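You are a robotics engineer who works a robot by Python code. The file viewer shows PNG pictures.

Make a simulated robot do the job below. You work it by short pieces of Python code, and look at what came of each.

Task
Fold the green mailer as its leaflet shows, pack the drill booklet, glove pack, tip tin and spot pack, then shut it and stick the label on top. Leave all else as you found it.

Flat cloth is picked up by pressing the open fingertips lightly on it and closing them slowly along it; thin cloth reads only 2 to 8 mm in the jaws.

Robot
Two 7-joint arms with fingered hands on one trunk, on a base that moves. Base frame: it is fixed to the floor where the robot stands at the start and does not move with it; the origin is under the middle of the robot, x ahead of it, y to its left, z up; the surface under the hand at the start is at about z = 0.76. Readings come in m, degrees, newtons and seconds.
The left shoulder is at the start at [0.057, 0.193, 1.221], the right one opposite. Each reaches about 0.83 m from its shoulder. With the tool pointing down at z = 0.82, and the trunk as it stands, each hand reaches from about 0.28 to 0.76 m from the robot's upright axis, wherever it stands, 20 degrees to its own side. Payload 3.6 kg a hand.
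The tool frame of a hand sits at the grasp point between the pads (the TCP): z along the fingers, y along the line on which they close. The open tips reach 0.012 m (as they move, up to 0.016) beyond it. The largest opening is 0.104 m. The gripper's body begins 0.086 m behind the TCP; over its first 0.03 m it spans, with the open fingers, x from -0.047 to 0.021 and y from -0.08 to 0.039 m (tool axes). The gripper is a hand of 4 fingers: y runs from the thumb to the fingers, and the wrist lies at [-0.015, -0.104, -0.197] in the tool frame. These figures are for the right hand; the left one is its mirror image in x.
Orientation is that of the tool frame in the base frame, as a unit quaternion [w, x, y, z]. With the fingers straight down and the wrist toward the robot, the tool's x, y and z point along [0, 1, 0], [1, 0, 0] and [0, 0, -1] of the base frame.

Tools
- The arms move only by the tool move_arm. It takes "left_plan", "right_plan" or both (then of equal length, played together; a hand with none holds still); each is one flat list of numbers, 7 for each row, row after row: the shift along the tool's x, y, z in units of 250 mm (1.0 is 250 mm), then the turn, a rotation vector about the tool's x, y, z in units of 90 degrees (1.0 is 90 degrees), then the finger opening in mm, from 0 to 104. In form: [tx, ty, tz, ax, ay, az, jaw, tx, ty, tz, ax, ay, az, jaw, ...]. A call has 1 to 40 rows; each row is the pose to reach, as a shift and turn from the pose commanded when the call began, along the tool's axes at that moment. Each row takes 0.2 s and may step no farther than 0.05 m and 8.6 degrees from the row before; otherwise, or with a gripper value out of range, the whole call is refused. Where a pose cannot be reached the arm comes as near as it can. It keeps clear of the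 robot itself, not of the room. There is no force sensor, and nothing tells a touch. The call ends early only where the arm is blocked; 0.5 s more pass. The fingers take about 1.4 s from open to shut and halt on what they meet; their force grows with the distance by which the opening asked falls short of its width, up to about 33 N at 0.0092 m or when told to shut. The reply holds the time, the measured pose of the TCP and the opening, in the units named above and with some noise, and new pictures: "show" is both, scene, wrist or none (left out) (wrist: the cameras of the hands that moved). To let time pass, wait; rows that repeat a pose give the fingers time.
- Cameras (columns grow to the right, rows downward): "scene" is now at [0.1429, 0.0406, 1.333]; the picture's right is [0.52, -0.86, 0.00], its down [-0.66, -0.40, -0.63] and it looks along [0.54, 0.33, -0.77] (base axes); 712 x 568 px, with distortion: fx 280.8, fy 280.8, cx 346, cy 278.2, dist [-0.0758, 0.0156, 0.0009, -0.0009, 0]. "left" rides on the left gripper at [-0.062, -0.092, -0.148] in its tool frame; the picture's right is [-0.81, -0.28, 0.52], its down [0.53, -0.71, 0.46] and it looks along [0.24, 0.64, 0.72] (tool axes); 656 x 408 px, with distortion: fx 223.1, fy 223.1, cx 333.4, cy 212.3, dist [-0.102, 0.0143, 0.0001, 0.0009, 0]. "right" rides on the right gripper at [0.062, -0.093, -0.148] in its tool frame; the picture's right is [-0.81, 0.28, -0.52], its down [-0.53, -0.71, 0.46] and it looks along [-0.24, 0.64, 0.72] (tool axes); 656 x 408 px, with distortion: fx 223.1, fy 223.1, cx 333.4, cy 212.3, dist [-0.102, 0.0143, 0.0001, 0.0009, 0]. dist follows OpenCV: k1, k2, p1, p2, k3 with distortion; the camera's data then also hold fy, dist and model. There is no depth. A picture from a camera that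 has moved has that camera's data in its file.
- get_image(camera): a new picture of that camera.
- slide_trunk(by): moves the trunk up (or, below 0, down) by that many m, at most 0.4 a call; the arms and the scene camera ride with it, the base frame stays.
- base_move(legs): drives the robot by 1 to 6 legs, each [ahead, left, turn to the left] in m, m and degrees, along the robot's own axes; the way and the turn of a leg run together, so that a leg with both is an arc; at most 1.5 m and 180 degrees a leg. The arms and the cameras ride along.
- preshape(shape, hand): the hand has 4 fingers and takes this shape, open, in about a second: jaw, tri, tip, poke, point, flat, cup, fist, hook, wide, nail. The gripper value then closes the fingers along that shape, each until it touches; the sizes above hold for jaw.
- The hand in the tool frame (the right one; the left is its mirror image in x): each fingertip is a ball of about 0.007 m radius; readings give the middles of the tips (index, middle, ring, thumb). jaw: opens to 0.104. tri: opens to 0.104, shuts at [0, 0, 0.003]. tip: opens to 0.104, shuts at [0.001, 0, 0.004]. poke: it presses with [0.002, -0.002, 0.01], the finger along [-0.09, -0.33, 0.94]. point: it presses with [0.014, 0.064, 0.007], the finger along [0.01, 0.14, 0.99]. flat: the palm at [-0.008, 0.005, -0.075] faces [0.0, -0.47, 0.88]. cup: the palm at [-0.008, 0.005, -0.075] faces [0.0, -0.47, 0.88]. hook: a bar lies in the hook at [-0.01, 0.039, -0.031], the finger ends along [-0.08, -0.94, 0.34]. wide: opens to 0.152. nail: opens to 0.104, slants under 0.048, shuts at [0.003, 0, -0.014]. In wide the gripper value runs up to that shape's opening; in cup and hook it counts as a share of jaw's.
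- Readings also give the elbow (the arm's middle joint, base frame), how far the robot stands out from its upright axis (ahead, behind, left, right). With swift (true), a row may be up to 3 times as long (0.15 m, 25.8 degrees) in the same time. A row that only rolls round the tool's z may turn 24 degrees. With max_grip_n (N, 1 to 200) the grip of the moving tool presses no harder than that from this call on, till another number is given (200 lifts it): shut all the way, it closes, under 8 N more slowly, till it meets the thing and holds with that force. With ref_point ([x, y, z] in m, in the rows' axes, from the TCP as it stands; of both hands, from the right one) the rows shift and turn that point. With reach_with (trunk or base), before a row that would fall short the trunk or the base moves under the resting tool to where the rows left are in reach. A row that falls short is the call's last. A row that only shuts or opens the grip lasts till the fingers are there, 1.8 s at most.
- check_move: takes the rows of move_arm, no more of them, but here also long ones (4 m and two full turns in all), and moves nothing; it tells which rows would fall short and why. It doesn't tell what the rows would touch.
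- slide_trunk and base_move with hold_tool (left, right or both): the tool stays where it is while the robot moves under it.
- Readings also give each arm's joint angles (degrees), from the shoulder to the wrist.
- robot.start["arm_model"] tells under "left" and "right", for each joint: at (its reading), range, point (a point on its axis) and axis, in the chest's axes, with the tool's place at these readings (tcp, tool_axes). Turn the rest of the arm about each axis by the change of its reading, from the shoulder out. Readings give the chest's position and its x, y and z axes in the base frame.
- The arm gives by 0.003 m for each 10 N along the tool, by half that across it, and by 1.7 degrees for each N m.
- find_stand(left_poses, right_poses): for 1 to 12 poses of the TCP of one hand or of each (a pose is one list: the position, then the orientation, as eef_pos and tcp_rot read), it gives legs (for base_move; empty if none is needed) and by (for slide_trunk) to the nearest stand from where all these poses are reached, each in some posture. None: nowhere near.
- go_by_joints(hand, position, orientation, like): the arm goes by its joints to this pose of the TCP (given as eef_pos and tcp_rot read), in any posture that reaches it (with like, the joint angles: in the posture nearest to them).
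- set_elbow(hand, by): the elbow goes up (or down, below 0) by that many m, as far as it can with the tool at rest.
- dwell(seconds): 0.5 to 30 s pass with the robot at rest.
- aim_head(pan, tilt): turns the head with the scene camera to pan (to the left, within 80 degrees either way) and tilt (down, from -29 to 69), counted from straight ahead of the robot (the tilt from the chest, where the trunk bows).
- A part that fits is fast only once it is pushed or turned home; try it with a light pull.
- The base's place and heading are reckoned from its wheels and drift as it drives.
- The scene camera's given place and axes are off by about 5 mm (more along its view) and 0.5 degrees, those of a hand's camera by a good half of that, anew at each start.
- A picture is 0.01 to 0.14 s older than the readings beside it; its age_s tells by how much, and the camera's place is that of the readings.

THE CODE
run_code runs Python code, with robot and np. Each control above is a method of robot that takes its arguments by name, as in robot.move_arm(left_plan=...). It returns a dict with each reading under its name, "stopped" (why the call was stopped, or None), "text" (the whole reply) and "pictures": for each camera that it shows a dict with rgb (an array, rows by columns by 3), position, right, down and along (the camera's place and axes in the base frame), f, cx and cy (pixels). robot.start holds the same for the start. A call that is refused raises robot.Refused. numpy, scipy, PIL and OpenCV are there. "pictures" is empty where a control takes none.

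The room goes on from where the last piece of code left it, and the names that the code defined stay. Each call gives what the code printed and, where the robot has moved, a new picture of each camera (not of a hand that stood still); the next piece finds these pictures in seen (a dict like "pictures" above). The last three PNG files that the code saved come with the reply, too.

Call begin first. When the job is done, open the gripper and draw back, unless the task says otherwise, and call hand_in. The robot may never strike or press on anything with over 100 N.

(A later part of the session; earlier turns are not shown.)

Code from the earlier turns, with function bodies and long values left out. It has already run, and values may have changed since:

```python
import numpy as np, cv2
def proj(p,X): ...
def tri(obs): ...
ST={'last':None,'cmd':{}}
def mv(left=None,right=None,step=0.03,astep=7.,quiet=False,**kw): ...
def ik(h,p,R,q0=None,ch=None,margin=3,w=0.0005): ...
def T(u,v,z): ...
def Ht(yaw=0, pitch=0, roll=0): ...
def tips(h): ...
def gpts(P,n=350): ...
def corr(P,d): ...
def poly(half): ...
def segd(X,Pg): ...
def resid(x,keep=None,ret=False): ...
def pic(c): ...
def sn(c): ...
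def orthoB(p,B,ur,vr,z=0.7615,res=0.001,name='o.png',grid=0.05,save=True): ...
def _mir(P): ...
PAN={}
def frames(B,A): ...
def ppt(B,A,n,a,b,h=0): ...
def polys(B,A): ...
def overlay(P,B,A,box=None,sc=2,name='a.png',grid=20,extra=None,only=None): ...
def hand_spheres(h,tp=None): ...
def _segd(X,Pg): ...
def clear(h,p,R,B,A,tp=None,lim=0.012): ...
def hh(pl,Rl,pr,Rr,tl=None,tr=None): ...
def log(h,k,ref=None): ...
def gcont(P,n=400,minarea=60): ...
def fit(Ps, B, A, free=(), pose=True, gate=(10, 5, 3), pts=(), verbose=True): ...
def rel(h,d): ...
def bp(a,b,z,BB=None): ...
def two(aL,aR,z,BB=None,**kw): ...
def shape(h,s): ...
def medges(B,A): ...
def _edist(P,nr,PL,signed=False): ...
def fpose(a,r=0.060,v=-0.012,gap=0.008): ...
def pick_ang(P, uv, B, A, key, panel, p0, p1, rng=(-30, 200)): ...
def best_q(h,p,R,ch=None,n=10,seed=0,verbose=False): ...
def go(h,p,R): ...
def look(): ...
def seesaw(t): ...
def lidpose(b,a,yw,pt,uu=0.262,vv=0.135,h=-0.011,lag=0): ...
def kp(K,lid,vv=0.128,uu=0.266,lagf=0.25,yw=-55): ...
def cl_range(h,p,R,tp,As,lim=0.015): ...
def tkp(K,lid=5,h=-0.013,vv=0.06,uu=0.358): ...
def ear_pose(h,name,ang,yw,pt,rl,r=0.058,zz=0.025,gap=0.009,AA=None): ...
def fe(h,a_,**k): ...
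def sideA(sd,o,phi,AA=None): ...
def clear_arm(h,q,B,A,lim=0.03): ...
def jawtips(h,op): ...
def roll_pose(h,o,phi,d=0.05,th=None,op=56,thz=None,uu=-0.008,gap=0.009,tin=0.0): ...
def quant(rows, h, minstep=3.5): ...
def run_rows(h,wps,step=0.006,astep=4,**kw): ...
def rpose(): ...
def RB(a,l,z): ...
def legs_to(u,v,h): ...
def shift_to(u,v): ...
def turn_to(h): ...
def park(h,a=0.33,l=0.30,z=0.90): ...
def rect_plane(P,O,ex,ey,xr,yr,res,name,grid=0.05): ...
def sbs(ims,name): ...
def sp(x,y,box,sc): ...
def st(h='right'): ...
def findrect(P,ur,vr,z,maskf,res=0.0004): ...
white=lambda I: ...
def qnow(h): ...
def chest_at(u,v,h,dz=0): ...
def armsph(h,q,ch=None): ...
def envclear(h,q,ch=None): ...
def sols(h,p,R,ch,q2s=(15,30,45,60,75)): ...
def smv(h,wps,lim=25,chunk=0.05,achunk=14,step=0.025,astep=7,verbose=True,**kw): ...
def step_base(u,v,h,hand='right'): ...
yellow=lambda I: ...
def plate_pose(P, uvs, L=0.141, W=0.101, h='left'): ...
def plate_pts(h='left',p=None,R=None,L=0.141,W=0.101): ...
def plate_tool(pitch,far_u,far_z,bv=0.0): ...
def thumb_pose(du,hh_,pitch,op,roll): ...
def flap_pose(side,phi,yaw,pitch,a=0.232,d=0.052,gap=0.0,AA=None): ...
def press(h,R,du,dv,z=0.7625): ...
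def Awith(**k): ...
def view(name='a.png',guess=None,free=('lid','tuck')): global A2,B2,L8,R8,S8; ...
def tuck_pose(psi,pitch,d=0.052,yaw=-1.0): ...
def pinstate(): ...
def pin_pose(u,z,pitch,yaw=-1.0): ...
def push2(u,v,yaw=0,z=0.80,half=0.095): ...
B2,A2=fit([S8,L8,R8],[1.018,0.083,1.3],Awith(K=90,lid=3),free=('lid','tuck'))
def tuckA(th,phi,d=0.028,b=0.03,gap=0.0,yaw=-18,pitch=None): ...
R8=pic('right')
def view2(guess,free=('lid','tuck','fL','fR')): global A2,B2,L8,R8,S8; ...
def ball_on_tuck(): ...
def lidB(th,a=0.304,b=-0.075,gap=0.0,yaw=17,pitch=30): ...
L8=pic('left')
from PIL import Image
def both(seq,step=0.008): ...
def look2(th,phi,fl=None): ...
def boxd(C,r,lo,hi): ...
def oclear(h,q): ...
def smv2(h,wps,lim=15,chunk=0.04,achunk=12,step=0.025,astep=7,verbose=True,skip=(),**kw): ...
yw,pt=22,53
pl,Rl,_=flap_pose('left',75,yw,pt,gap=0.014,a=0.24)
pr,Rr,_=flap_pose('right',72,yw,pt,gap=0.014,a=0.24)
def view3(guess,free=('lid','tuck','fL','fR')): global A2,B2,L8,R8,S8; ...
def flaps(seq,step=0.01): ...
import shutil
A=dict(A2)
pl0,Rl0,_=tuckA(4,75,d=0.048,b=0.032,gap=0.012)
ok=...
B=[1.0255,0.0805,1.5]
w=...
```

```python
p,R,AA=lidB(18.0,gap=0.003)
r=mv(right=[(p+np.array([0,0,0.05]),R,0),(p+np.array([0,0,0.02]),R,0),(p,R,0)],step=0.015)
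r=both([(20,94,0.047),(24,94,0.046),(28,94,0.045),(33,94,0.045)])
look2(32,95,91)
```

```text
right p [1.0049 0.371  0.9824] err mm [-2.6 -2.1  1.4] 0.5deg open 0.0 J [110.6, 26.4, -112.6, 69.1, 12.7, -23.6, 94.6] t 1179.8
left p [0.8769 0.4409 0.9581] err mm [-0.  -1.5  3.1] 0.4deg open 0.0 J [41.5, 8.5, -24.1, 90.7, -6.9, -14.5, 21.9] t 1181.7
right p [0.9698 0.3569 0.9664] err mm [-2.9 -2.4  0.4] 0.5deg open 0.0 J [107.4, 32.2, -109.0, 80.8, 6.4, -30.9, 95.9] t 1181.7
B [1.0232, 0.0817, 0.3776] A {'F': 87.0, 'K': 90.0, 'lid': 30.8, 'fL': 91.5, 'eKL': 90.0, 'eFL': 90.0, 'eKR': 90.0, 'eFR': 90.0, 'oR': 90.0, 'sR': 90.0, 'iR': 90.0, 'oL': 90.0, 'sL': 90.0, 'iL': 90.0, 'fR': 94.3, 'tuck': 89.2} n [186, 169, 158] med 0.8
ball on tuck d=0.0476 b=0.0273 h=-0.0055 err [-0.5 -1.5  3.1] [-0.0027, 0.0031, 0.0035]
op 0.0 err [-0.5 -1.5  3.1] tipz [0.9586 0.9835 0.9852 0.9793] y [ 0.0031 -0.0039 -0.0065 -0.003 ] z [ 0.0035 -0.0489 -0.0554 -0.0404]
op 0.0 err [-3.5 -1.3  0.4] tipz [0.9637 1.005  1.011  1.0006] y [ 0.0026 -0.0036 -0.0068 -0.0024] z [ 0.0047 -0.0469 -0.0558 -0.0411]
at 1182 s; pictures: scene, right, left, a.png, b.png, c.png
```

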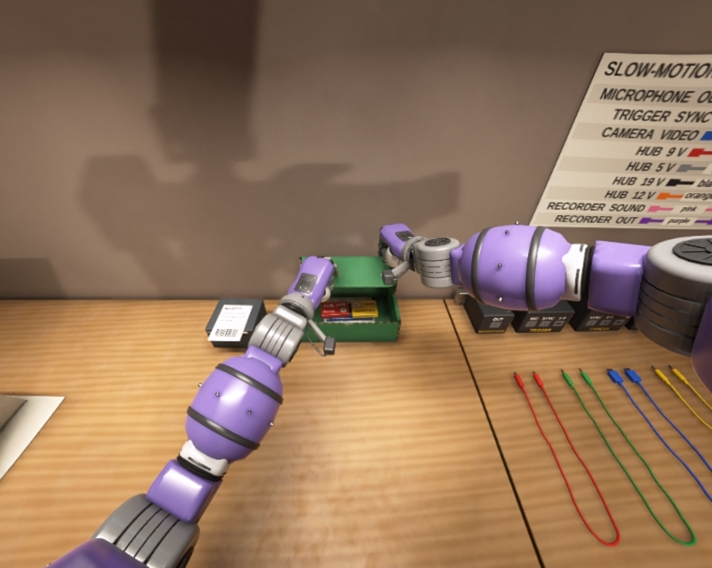

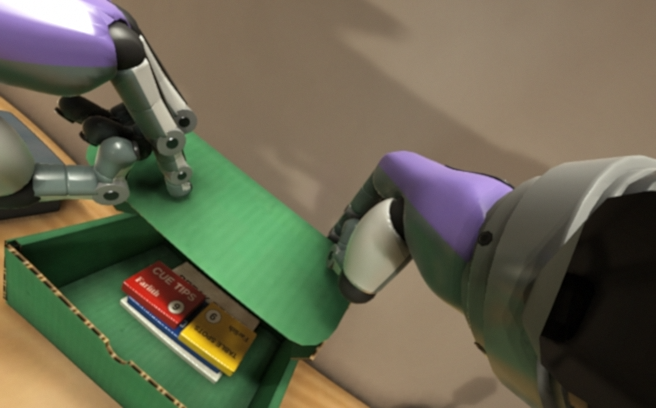

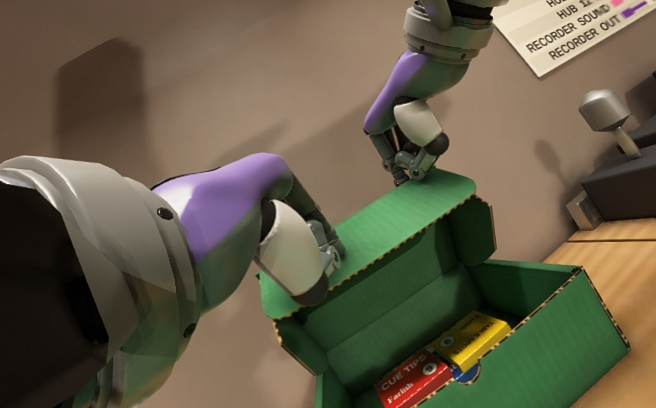

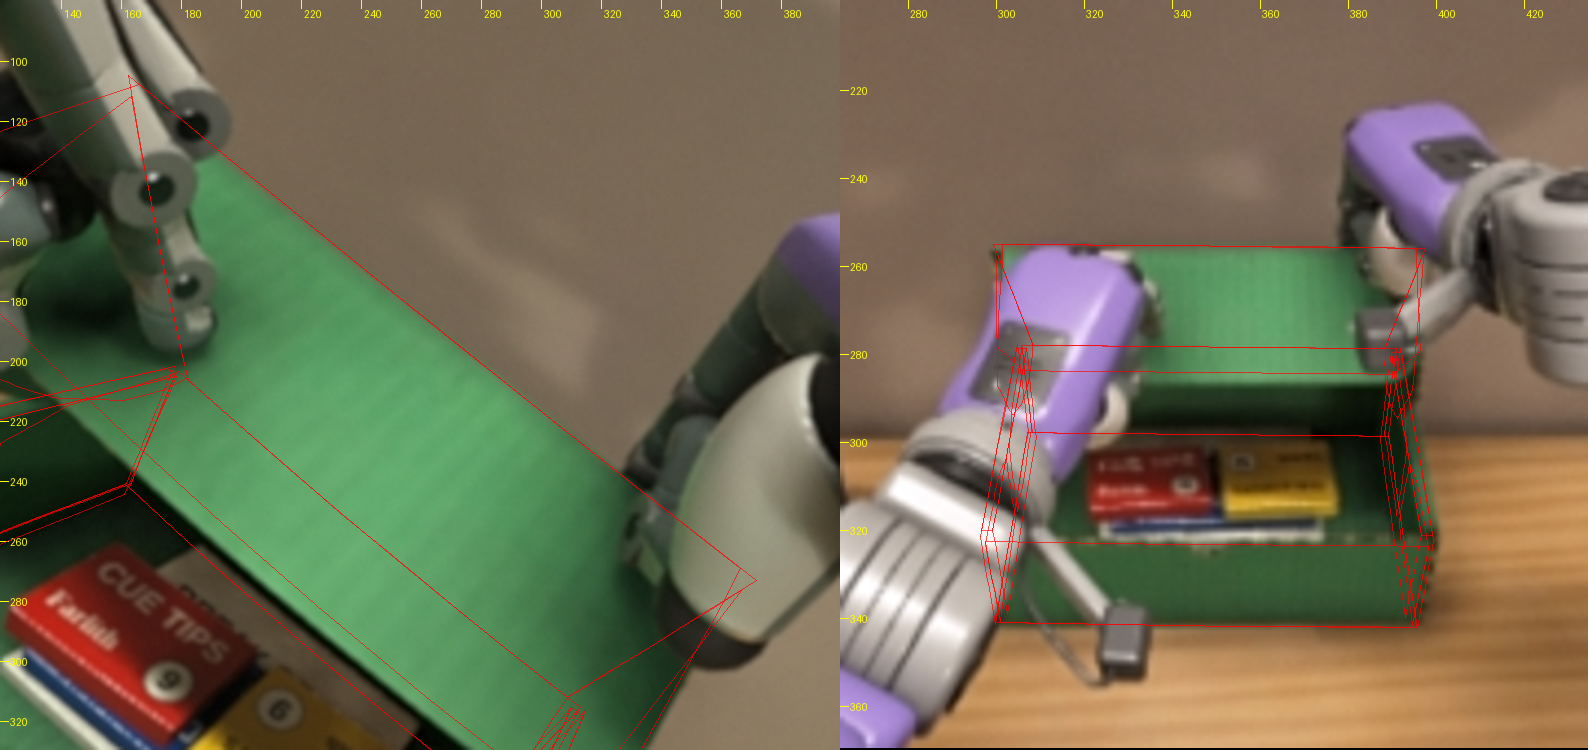

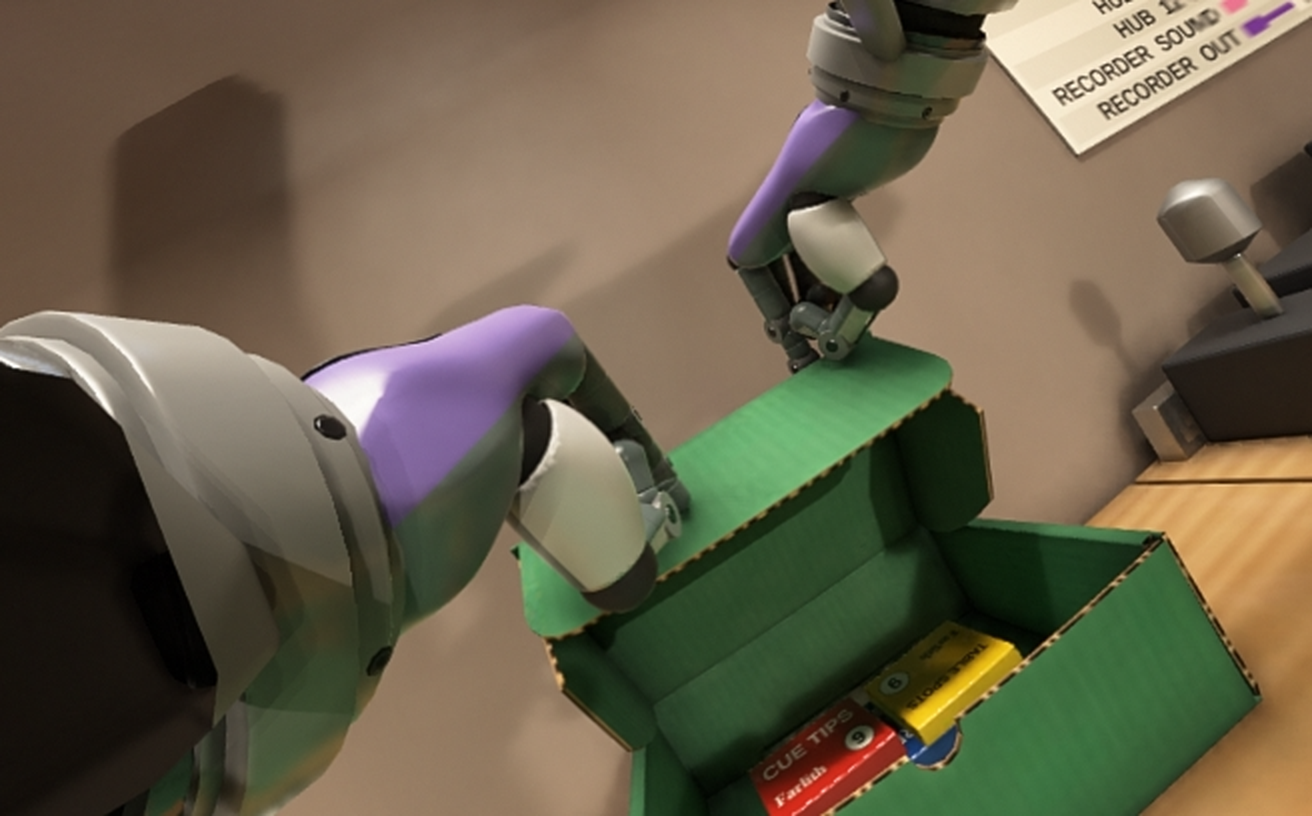

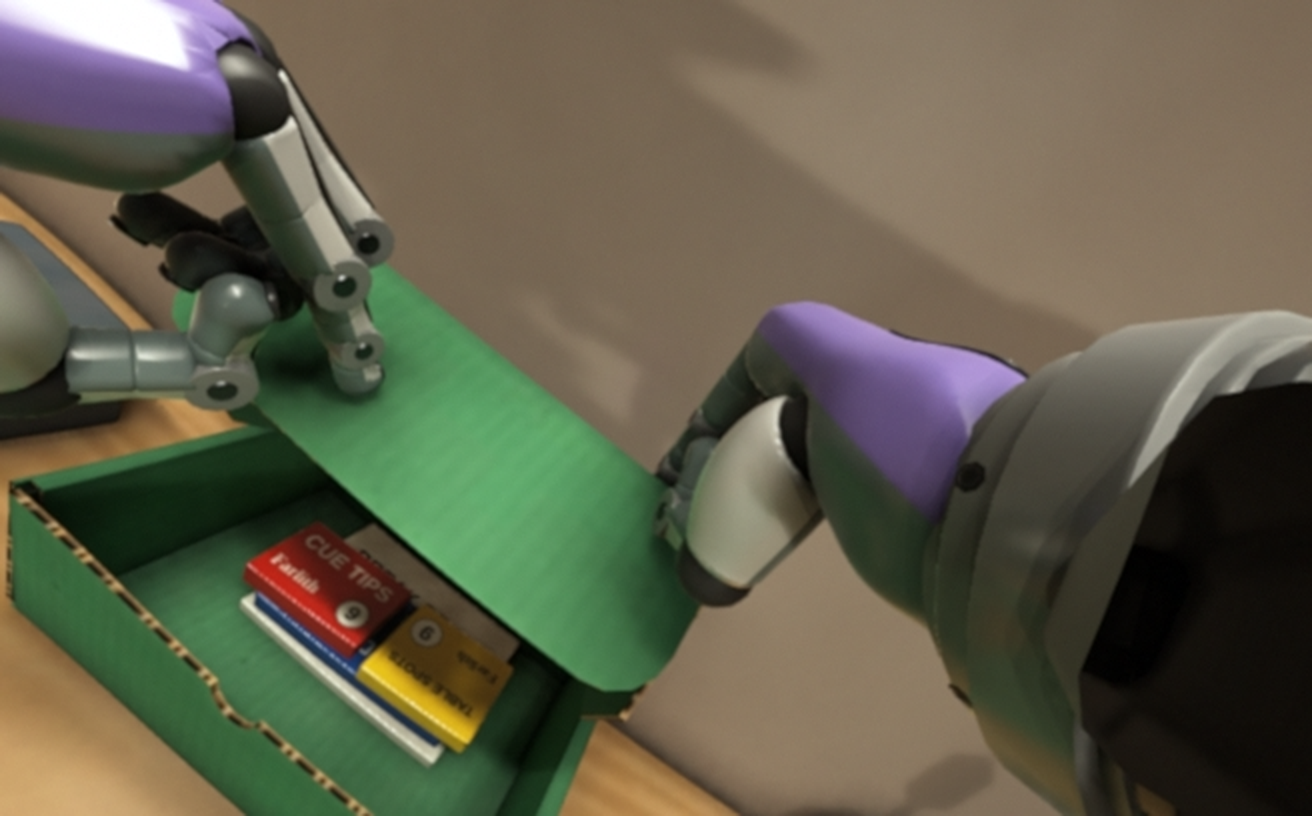

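```python
B=[1.0245,0.081,1.2]
for th,phi in [(45,97),(55,101),(62,104),(70,103)]:
    p,R,AA=tuckA(th,phi,d=0.045,b=0.032);q,e,a=ik('left',p,R)
    p2,R2,_=lidB(th);q2,e2,a2=ik('right',p2,R2)
    print(th,phi,round(e,4),clear('left',p,R,B,AA),oclear('left',q)['tab'],round(e2,4),clear('right',p2,R2,B,AA),oclear('right',q2)['dev'])
r=both([(38,95,0.045),(44,97,0.045),(50,99,0.045),(55,101,0.045)])
look2(54,101,91)
```

```text
45 97 0.0 {'f0-tuck': 0} ('fore', 103) 0.0 {'f0-lid': 0, 'f0-tuck': 9} ('wrist', 179)
55 101 0.0 {'f0-tuck': -1} ('fore', 66) 0.0 {'f0-lid': 0, 'f0-tuck': 11} ('wrist', 174)
62 104 0.0 {'f0-tuck': -1} ('fore', 28) 0.0 {'f0-lid': 0} ('wrist', 170)
70 103 0.0 {'f0-F': 6, 'f0-tuck': -1, 'wrist-table': 4} ('fore', 3) 0.0 {'f0-lid': 0} ('wrist', 165)
left p [0.8468 0.4298 0.8951] err mm [-1.7 -2.4  0.9] 0.3deg open 0.0 J [32.3, 0.1, -14.7, 77.7, -13.2, 17.8, 16.0] t 1184.3
right p [0.9325 0.344  0.9301] err mm [-0.  -0.2 -0.3] 0.5deg open 0.0 J [102.7, 35.9, -108.2, 89.6, -2.3, -37.4, 100.5] t 1184.3
B [1.0243, 0.081, 1.5248] A {'F': 87.0, 'K': 90.0, 'lid': 54.7, 'fL': 91.7, 'eKL': 90.0, 'eFL': 90.0, 'eKR': 90.0, 'eFR': 90.0, 'oR': 90.0, 'sR': 90.0, 'iR': 90.0, 'oL': 90.0, 'sL': 90.0, 'iL': 90.0, 'fR': 93.3, 'tuck': 93.5} n [194, 278, 211] med 0.48
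ball on tuck d=0.0552 b=0.0322 h=-0.0062 err [-2.5 -1.7  0.9] [-0.0026, -0.0069, 0.0002]
op 0.0 err [-2.5 -1.7  0.9] tipz [0.8887 0.9107 0.9109 0.9081] y [-0.0069 -0.0039 -0.0065 -0.003 ] z [ 0.0002 -0.0489 -0.0554 -0.0404]
op 0.0 err [-0.1 -0.2 -0.3] tipz [0.927  0.9687 0.9747 0.9643] y [-0.0001 -0.0036 -0.0068 -0.0024] z [ 0.0036 -0.0469 -0.0558 -0.0411]
at 1184 s; pictures: scene, right, left, a.png, b.png, c.png
```

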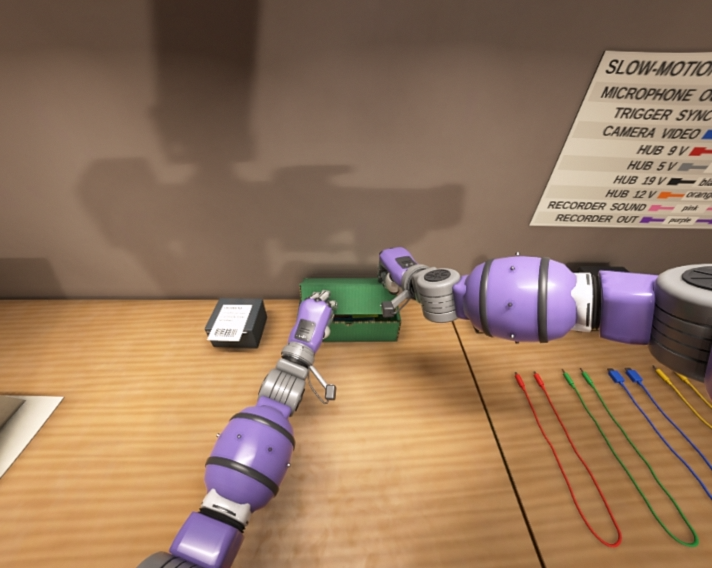

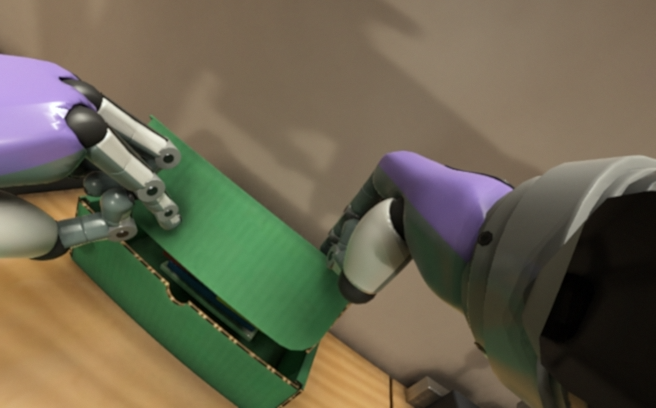

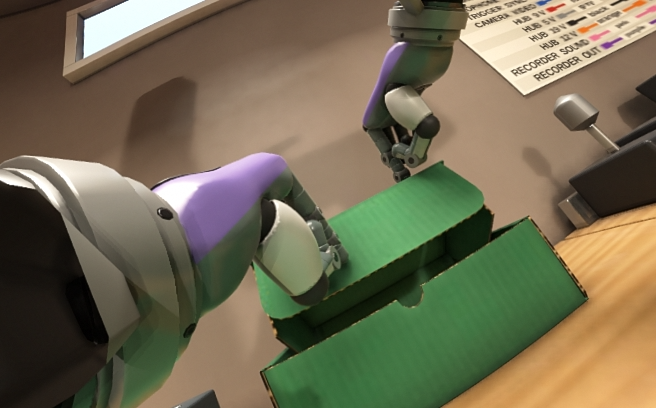

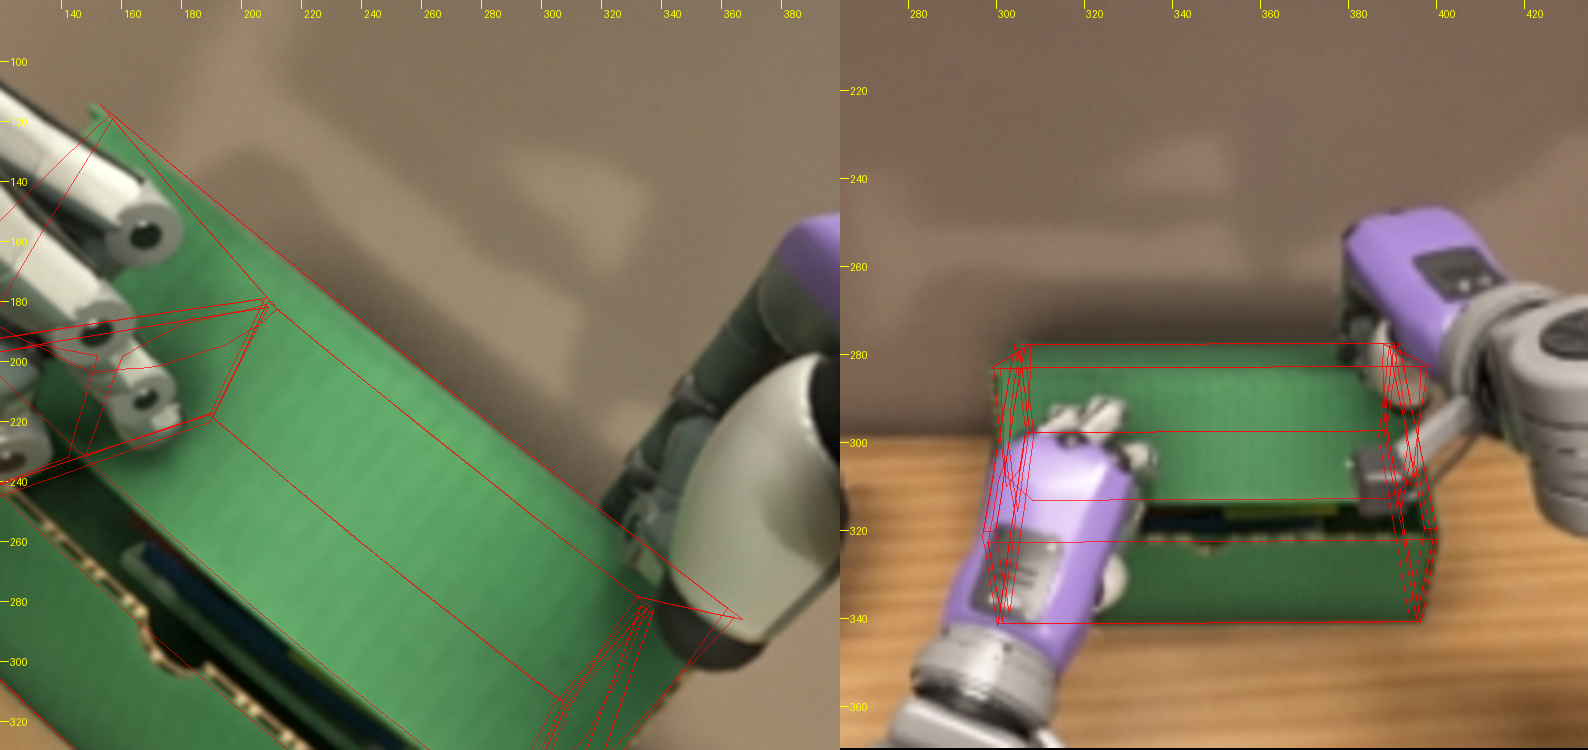

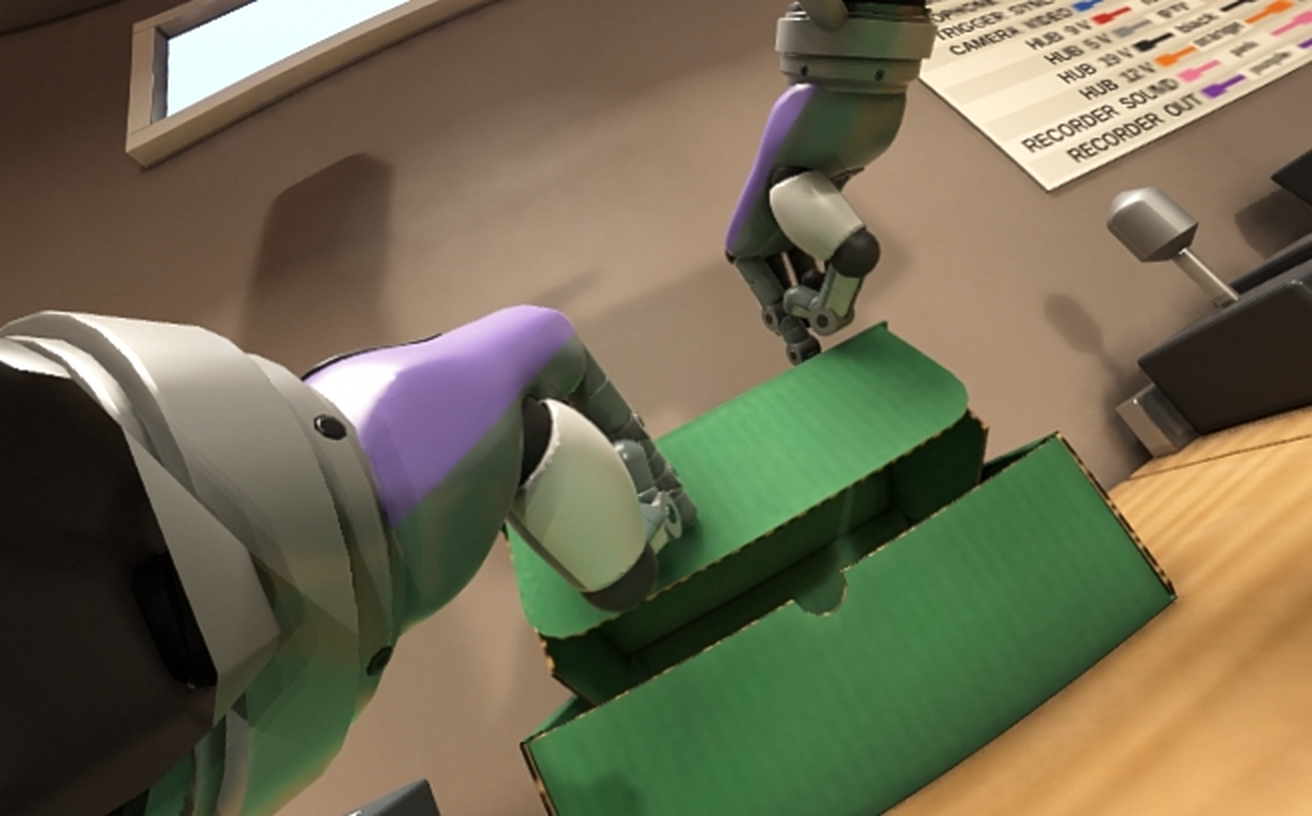

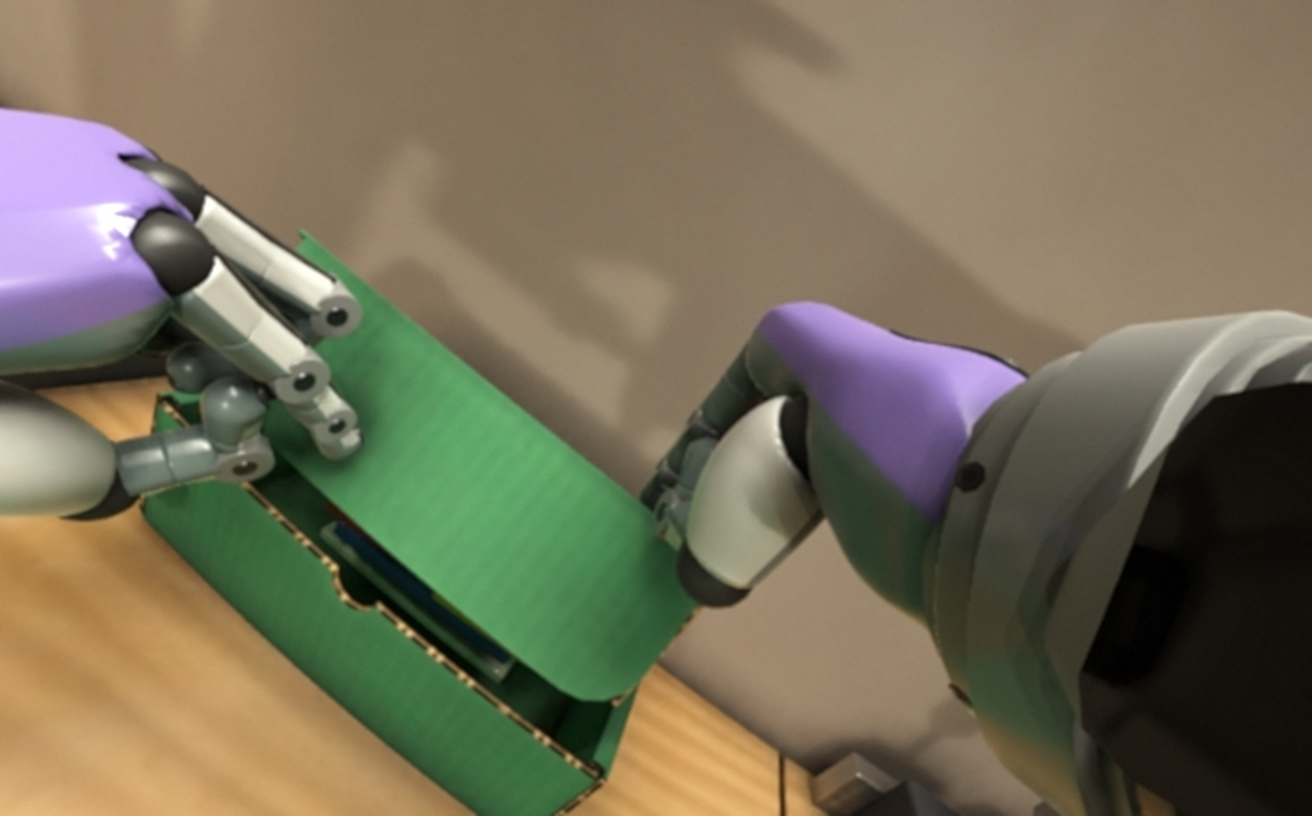

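```python
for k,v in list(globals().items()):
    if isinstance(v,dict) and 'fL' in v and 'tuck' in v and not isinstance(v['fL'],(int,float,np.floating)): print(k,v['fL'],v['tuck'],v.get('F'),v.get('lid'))
sbs([overlay(L8,B2,A2,(400,140,560,290),5,'a.png'),overlay(L8,B2,A2,(240,250,400,400),5,'a.png')],'a.png')
sbs([Image.fromarray(L8['rgb'][140:290,400:560]).resize((800,750),Image.BICUBIC),Image.fromarray(L8['rgb'][250:400,240:400]).resize((800,750),Image.BICUBIC)],'b.png')
for th in (55,58,60,62,64,66,68):
    print(th,[ (phi,np.round(rel(ppt(B2,Awith(lid=th,tuck=phi),'tuck',0.393,0,-0.0015),B2) if False else np.array(ppt(B2,Awith(lid=th,tuck=phi),'tuck',0.393,0,-0.0015))[[0,2]],4).tolist()) for phi in (94,98,102,106)])
print('front wall top inner',ppt(B2,A2,'F',-0.082-0.077,0,0.0015))
```

```text
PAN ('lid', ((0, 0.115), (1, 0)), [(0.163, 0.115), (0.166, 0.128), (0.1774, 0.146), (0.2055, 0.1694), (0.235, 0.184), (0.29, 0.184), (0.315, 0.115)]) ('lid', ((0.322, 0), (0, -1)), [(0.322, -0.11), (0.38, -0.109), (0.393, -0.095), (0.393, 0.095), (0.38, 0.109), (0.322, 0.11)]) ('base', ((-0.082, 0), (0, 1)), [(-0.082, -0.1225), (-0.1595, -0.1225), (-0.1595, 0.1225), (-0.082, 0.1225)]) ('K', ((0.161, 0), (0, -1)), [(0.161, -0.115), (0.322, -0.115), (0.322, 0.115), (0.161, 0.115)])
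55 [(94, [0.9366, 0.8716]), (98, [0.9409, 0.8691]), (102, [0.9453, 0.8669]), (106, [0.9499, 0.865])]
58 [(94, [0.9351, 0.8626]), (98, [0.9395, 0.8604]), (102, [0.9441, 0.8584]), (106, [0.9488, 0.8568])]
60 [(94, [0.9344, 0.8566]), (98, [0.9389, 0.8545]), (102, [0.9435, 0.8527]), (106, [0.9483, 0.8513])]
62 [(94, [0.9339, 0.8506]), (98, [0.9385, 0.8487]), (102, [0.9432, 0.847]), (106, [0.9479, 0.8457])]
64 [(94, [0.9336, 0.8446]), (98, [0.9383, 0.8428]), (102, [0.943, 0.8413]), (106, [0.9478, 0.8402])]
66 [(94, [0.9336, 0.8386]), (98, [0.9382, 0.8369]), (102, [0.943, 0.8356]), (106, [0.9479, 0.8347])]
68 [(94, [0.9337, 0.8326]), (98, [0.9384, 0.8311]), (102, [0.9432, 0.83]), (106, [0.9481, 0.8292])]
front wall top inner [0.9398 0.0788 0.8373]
at 1184 s; pictures: a.png, b.png
```

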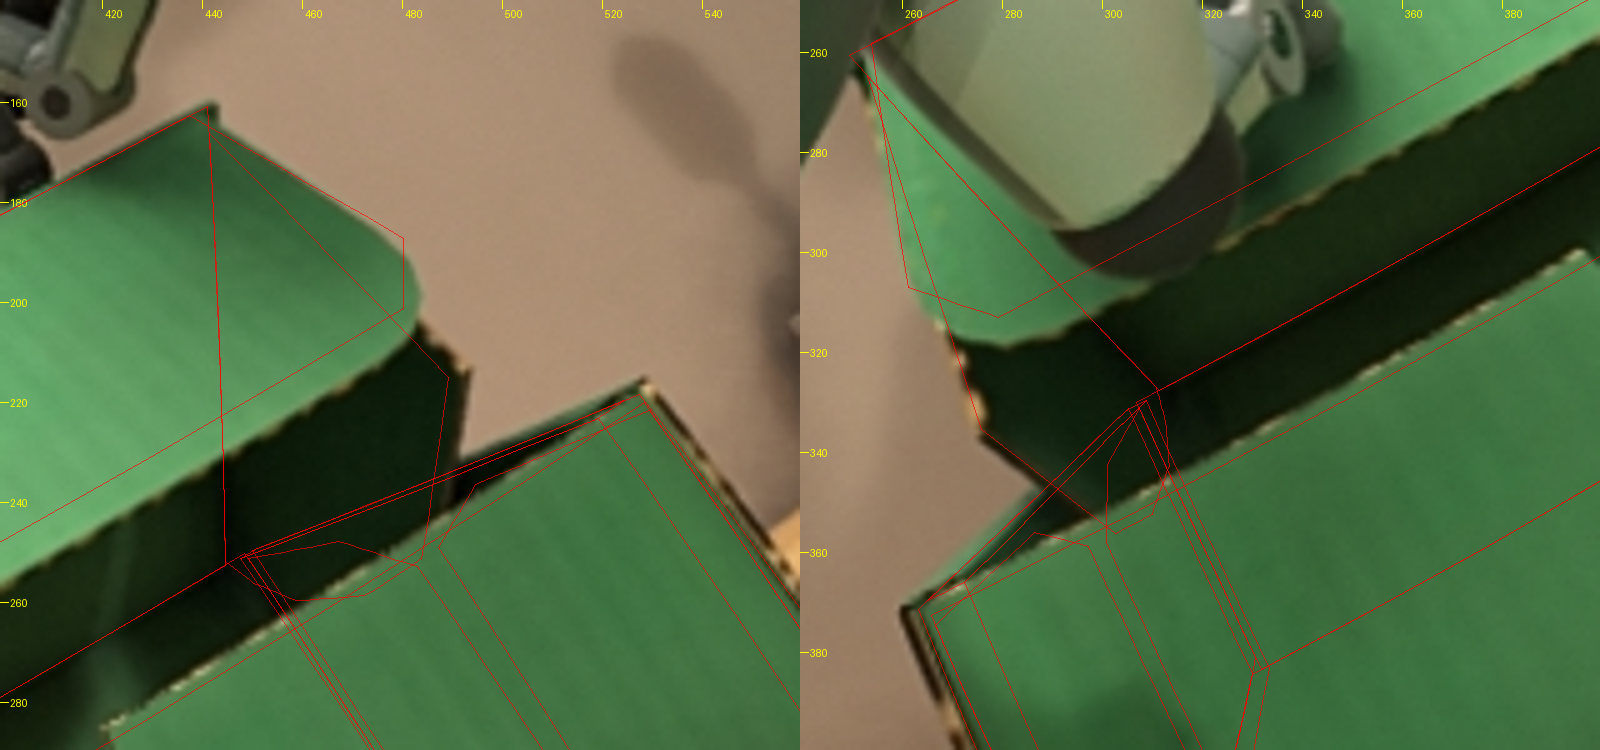

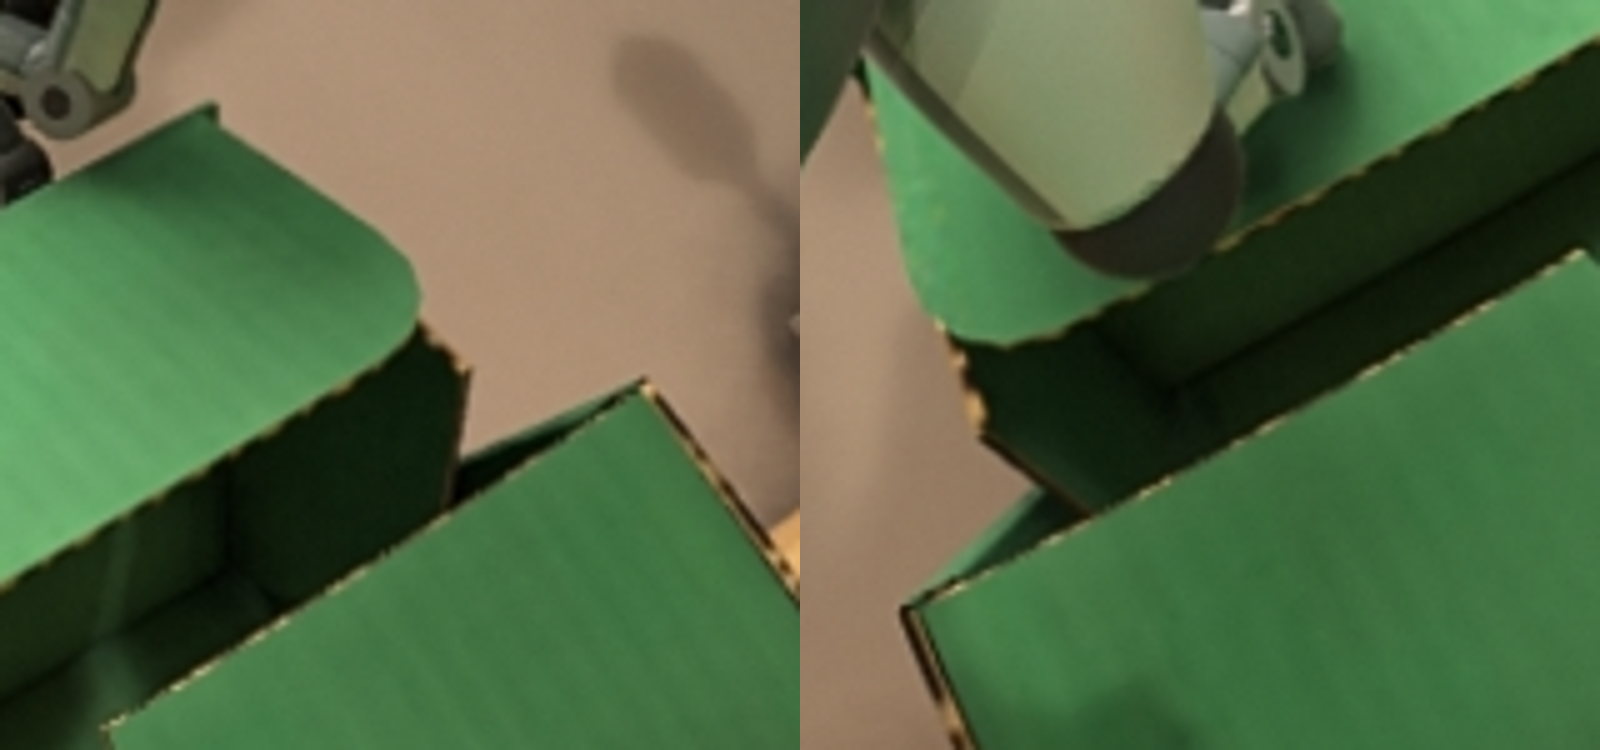

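```python
import inspect
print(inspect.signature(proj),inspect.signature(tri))
def tuckover(phis,th,BB,P,box,sc):
    from PIL import ImageDraw
    x0,y0,x1,y1=box
    im=Image.fromarray(P['rgb'][y0:y1,x0:x1]).resize((int((x1-x0)*sc),int((y1-y0)*sc)),Image.BICUBIC);d=ImageDraw.Draw(im)
    for phi,c in zip(phis,['red','yellow','cyan','magenta']):
        AA=Awith(lid=th,tuck=phi)
        pts=[np.ravel(proj(P,T(*ppt(BB,AA,'tuck',0.393,b,-0.0015)))) for b in np.linspace(-0.09,0.09,9)]
        d.line([((p[0]+.5-x0)*sc,(p[1]+.5-y0)*sc) for p in pts],fill=c)
    return im
sbs([tuckover((94,98,102,106),54.7,B2,L8,(330,170,510,320),5),tuckover((94,98,102,106),54.7,B2,R8,(170,220,320,370),5)],'a.png')
```

```text
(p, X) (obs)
at 1184 s; pictures: a.png
```

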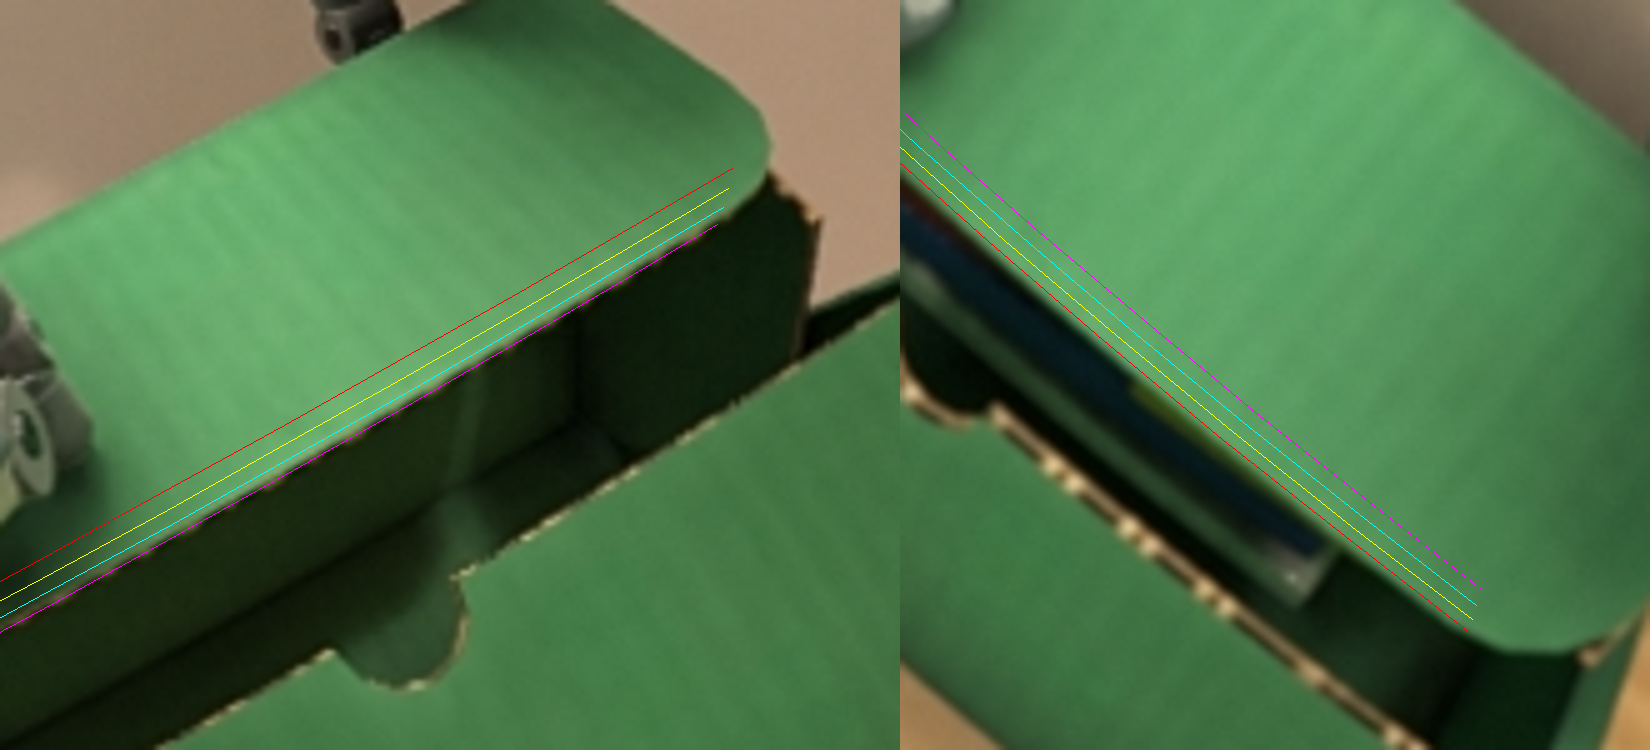

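```python
from scipy.optimize import least_squares
def edge2d(obs,x0,BB=None):
    # obs: list of (P,[(px,py),...]); edge parallel to box v axis; returns (a,z) in box frame
    BB=BB or B2
    def res(x):
        o=[]
        for P,pts in obs:
            L=np.array([np.ravel(proj(P,T(*bp(x[0],b,x[1],BB)))) for b in np.linspace(-0.14,0.14,57)])
            for p in pts:
                i=min(max(np.argmin(np.linalg.norm(L-p,axis=1)),1),55);t=L[i+1]-L[i-1];t/=np.linalg.norm(t)
                o.append(t[0]*(p[1]-L[i][1])-t[1]*(p[0]-L[i][0]))
        return np.array(o)
    s=least_squares(res,x0,x_scale=0.001,diff_step=None);return s.x,np.round(s.fun,1)
cl=lambda x,y:(330+x/5-.5,170+y/5-.5)
cr=lambda x,y:(170+(x-900)/5-.5,220+y/5-.5)
print(bp(0,0,0.8,B2))
print('tuck edge',edge2d([(L8,[cl(0,625),cl(350,436),cl(700,230)]),(R8,[cr(900,178),cr(1200,428),cr(1450,622)])],[-0.085,0.865]))
print('front wall top',edge2d([(L8,[cl(200,728),cl(600,487),cl(850,332)]),(R8,[cr(1055,465),cr(1215,600),cr(1395,738)])],[-0.085,0.837]))
print('tuck hinge outer',np.array(ppt(B2,A2,'lid',0.322,0,-0.0015))-np.array([B2[0],B2[1],0]))
```

```text
[1.0243 0.081  0.8   ]
tuck edge (array([-0.0837,  0.8664]), array([ 0.3, -0.4,  0. , -0.8,  0.2,  0.6]))
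front wall top (array([-0.0846,  0.8397]), array([-0.5,  0.5,  0. ,  0.3, -0.3, -0.1]))
tuck hinge outer [-0.0485 -0.0013  0.9336]
at 1184 s; pictures: none, as the robot has not moved
```

```python
B=[1.0243,0.081,1.5]
PAN['tuck']=('lid',((0.322,0),(0,-1)),[(0.322,-0.11),(0.380,-0.109),(0.390,-0.105),(0.397,-0.092),(0.397,0.092),(0.390,0.105),(0.380,0.109),(0.322,0.11)])
def ballrel(h):
    x=tips(h)[0];c,s=np.cos(np.radians(B[2])),np.sin(np.radians(B[2]));d=x[:2]-np.array(B[:2])
    return np.array([c*d[0]+s*d[1],-s*d[0]+c*d[1],x[2]])
def both2(seq,pitch=67,step=0.005):
    Lw=[];Rw=[]
    for th,phi,d in seq:
        p,R,_=tuckA(th,phi,d=d,b=0.032,pitch=pitch);Lw.append((p,R,0))
        p,R,_=lidB(th);Rw.append((p,R,0))
    return mv(left=Lw,right=Rw,step=step,astep=3)
print(ballrel('left'))
r=both2([(56,105,0.042),(59,109,0.040)])
print(ballrel('left'),ST['last']['left_fingertips'][0],oclear('left',qnow('left')))
view2(Awith(lid=58.5,tuck=104,fL=91,fR=91));ball_on_tuck()
def two():
    sbs([Image.fromarray(L8['rgb'][170:320,330:510]).resize((900,750),Image.BICUBIC),Image.fromarray(R8['rgb'][220:370,170:320]).resize((750,750),Image.BICUBIC)],'b.png')
two()
```

```text
[-0.0837  0.0321  0.8887]
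left p [0.8511 0.4323 0.886 ] err mm [-0.3 -0.7  0.9] 0.2deg open 0.0 J [33.2, -0.5, -14.3, 74.4, -13.2, 20.1, 15.5] t 1185.4
right p [0.9272 0.3415 0.9231] err mm [-0.  -0.4  0.7] 0.5deg open 0.0 J [101.3, 36.4, -107.8, 90.3, -3.9, -38.1, 101.0] t 1185.4
[-0.0804  0.0317  0.8794] [-0.0042, -0.0075, -0.0007] {'blk': ('flange', 115), 'dev': ('f0', 333), 'tab': ('fore', 58), 'wall': ('f0', 155)}
B [1.0243, 0.0815, 1.8966] A {'F': 87.0, 'K': 90.0, 'lid': 58.2, 'fL': 88.7, 'eKL': 90.0, 'eFL': 90.0, 'eKR': 90.0, 'eFR': 90.0, 'oR': 90.0, 'sR': 90.0, 'iR': 90.0, 'oL': 90.0, 'sL': 90.0, 'iL': 90.0, 'fR': 90.3, 'tuck': 101.5} n [193, 275, 197] med 0.7
ball on tuck d=0.0508 b=0.0318 h=-0.0082 err [-0.5 -0.5  0.9] [-0.0042, -0.0075, -0.0007]
at 1186 s; pictures: scene, right, left, a.png, b.png
```

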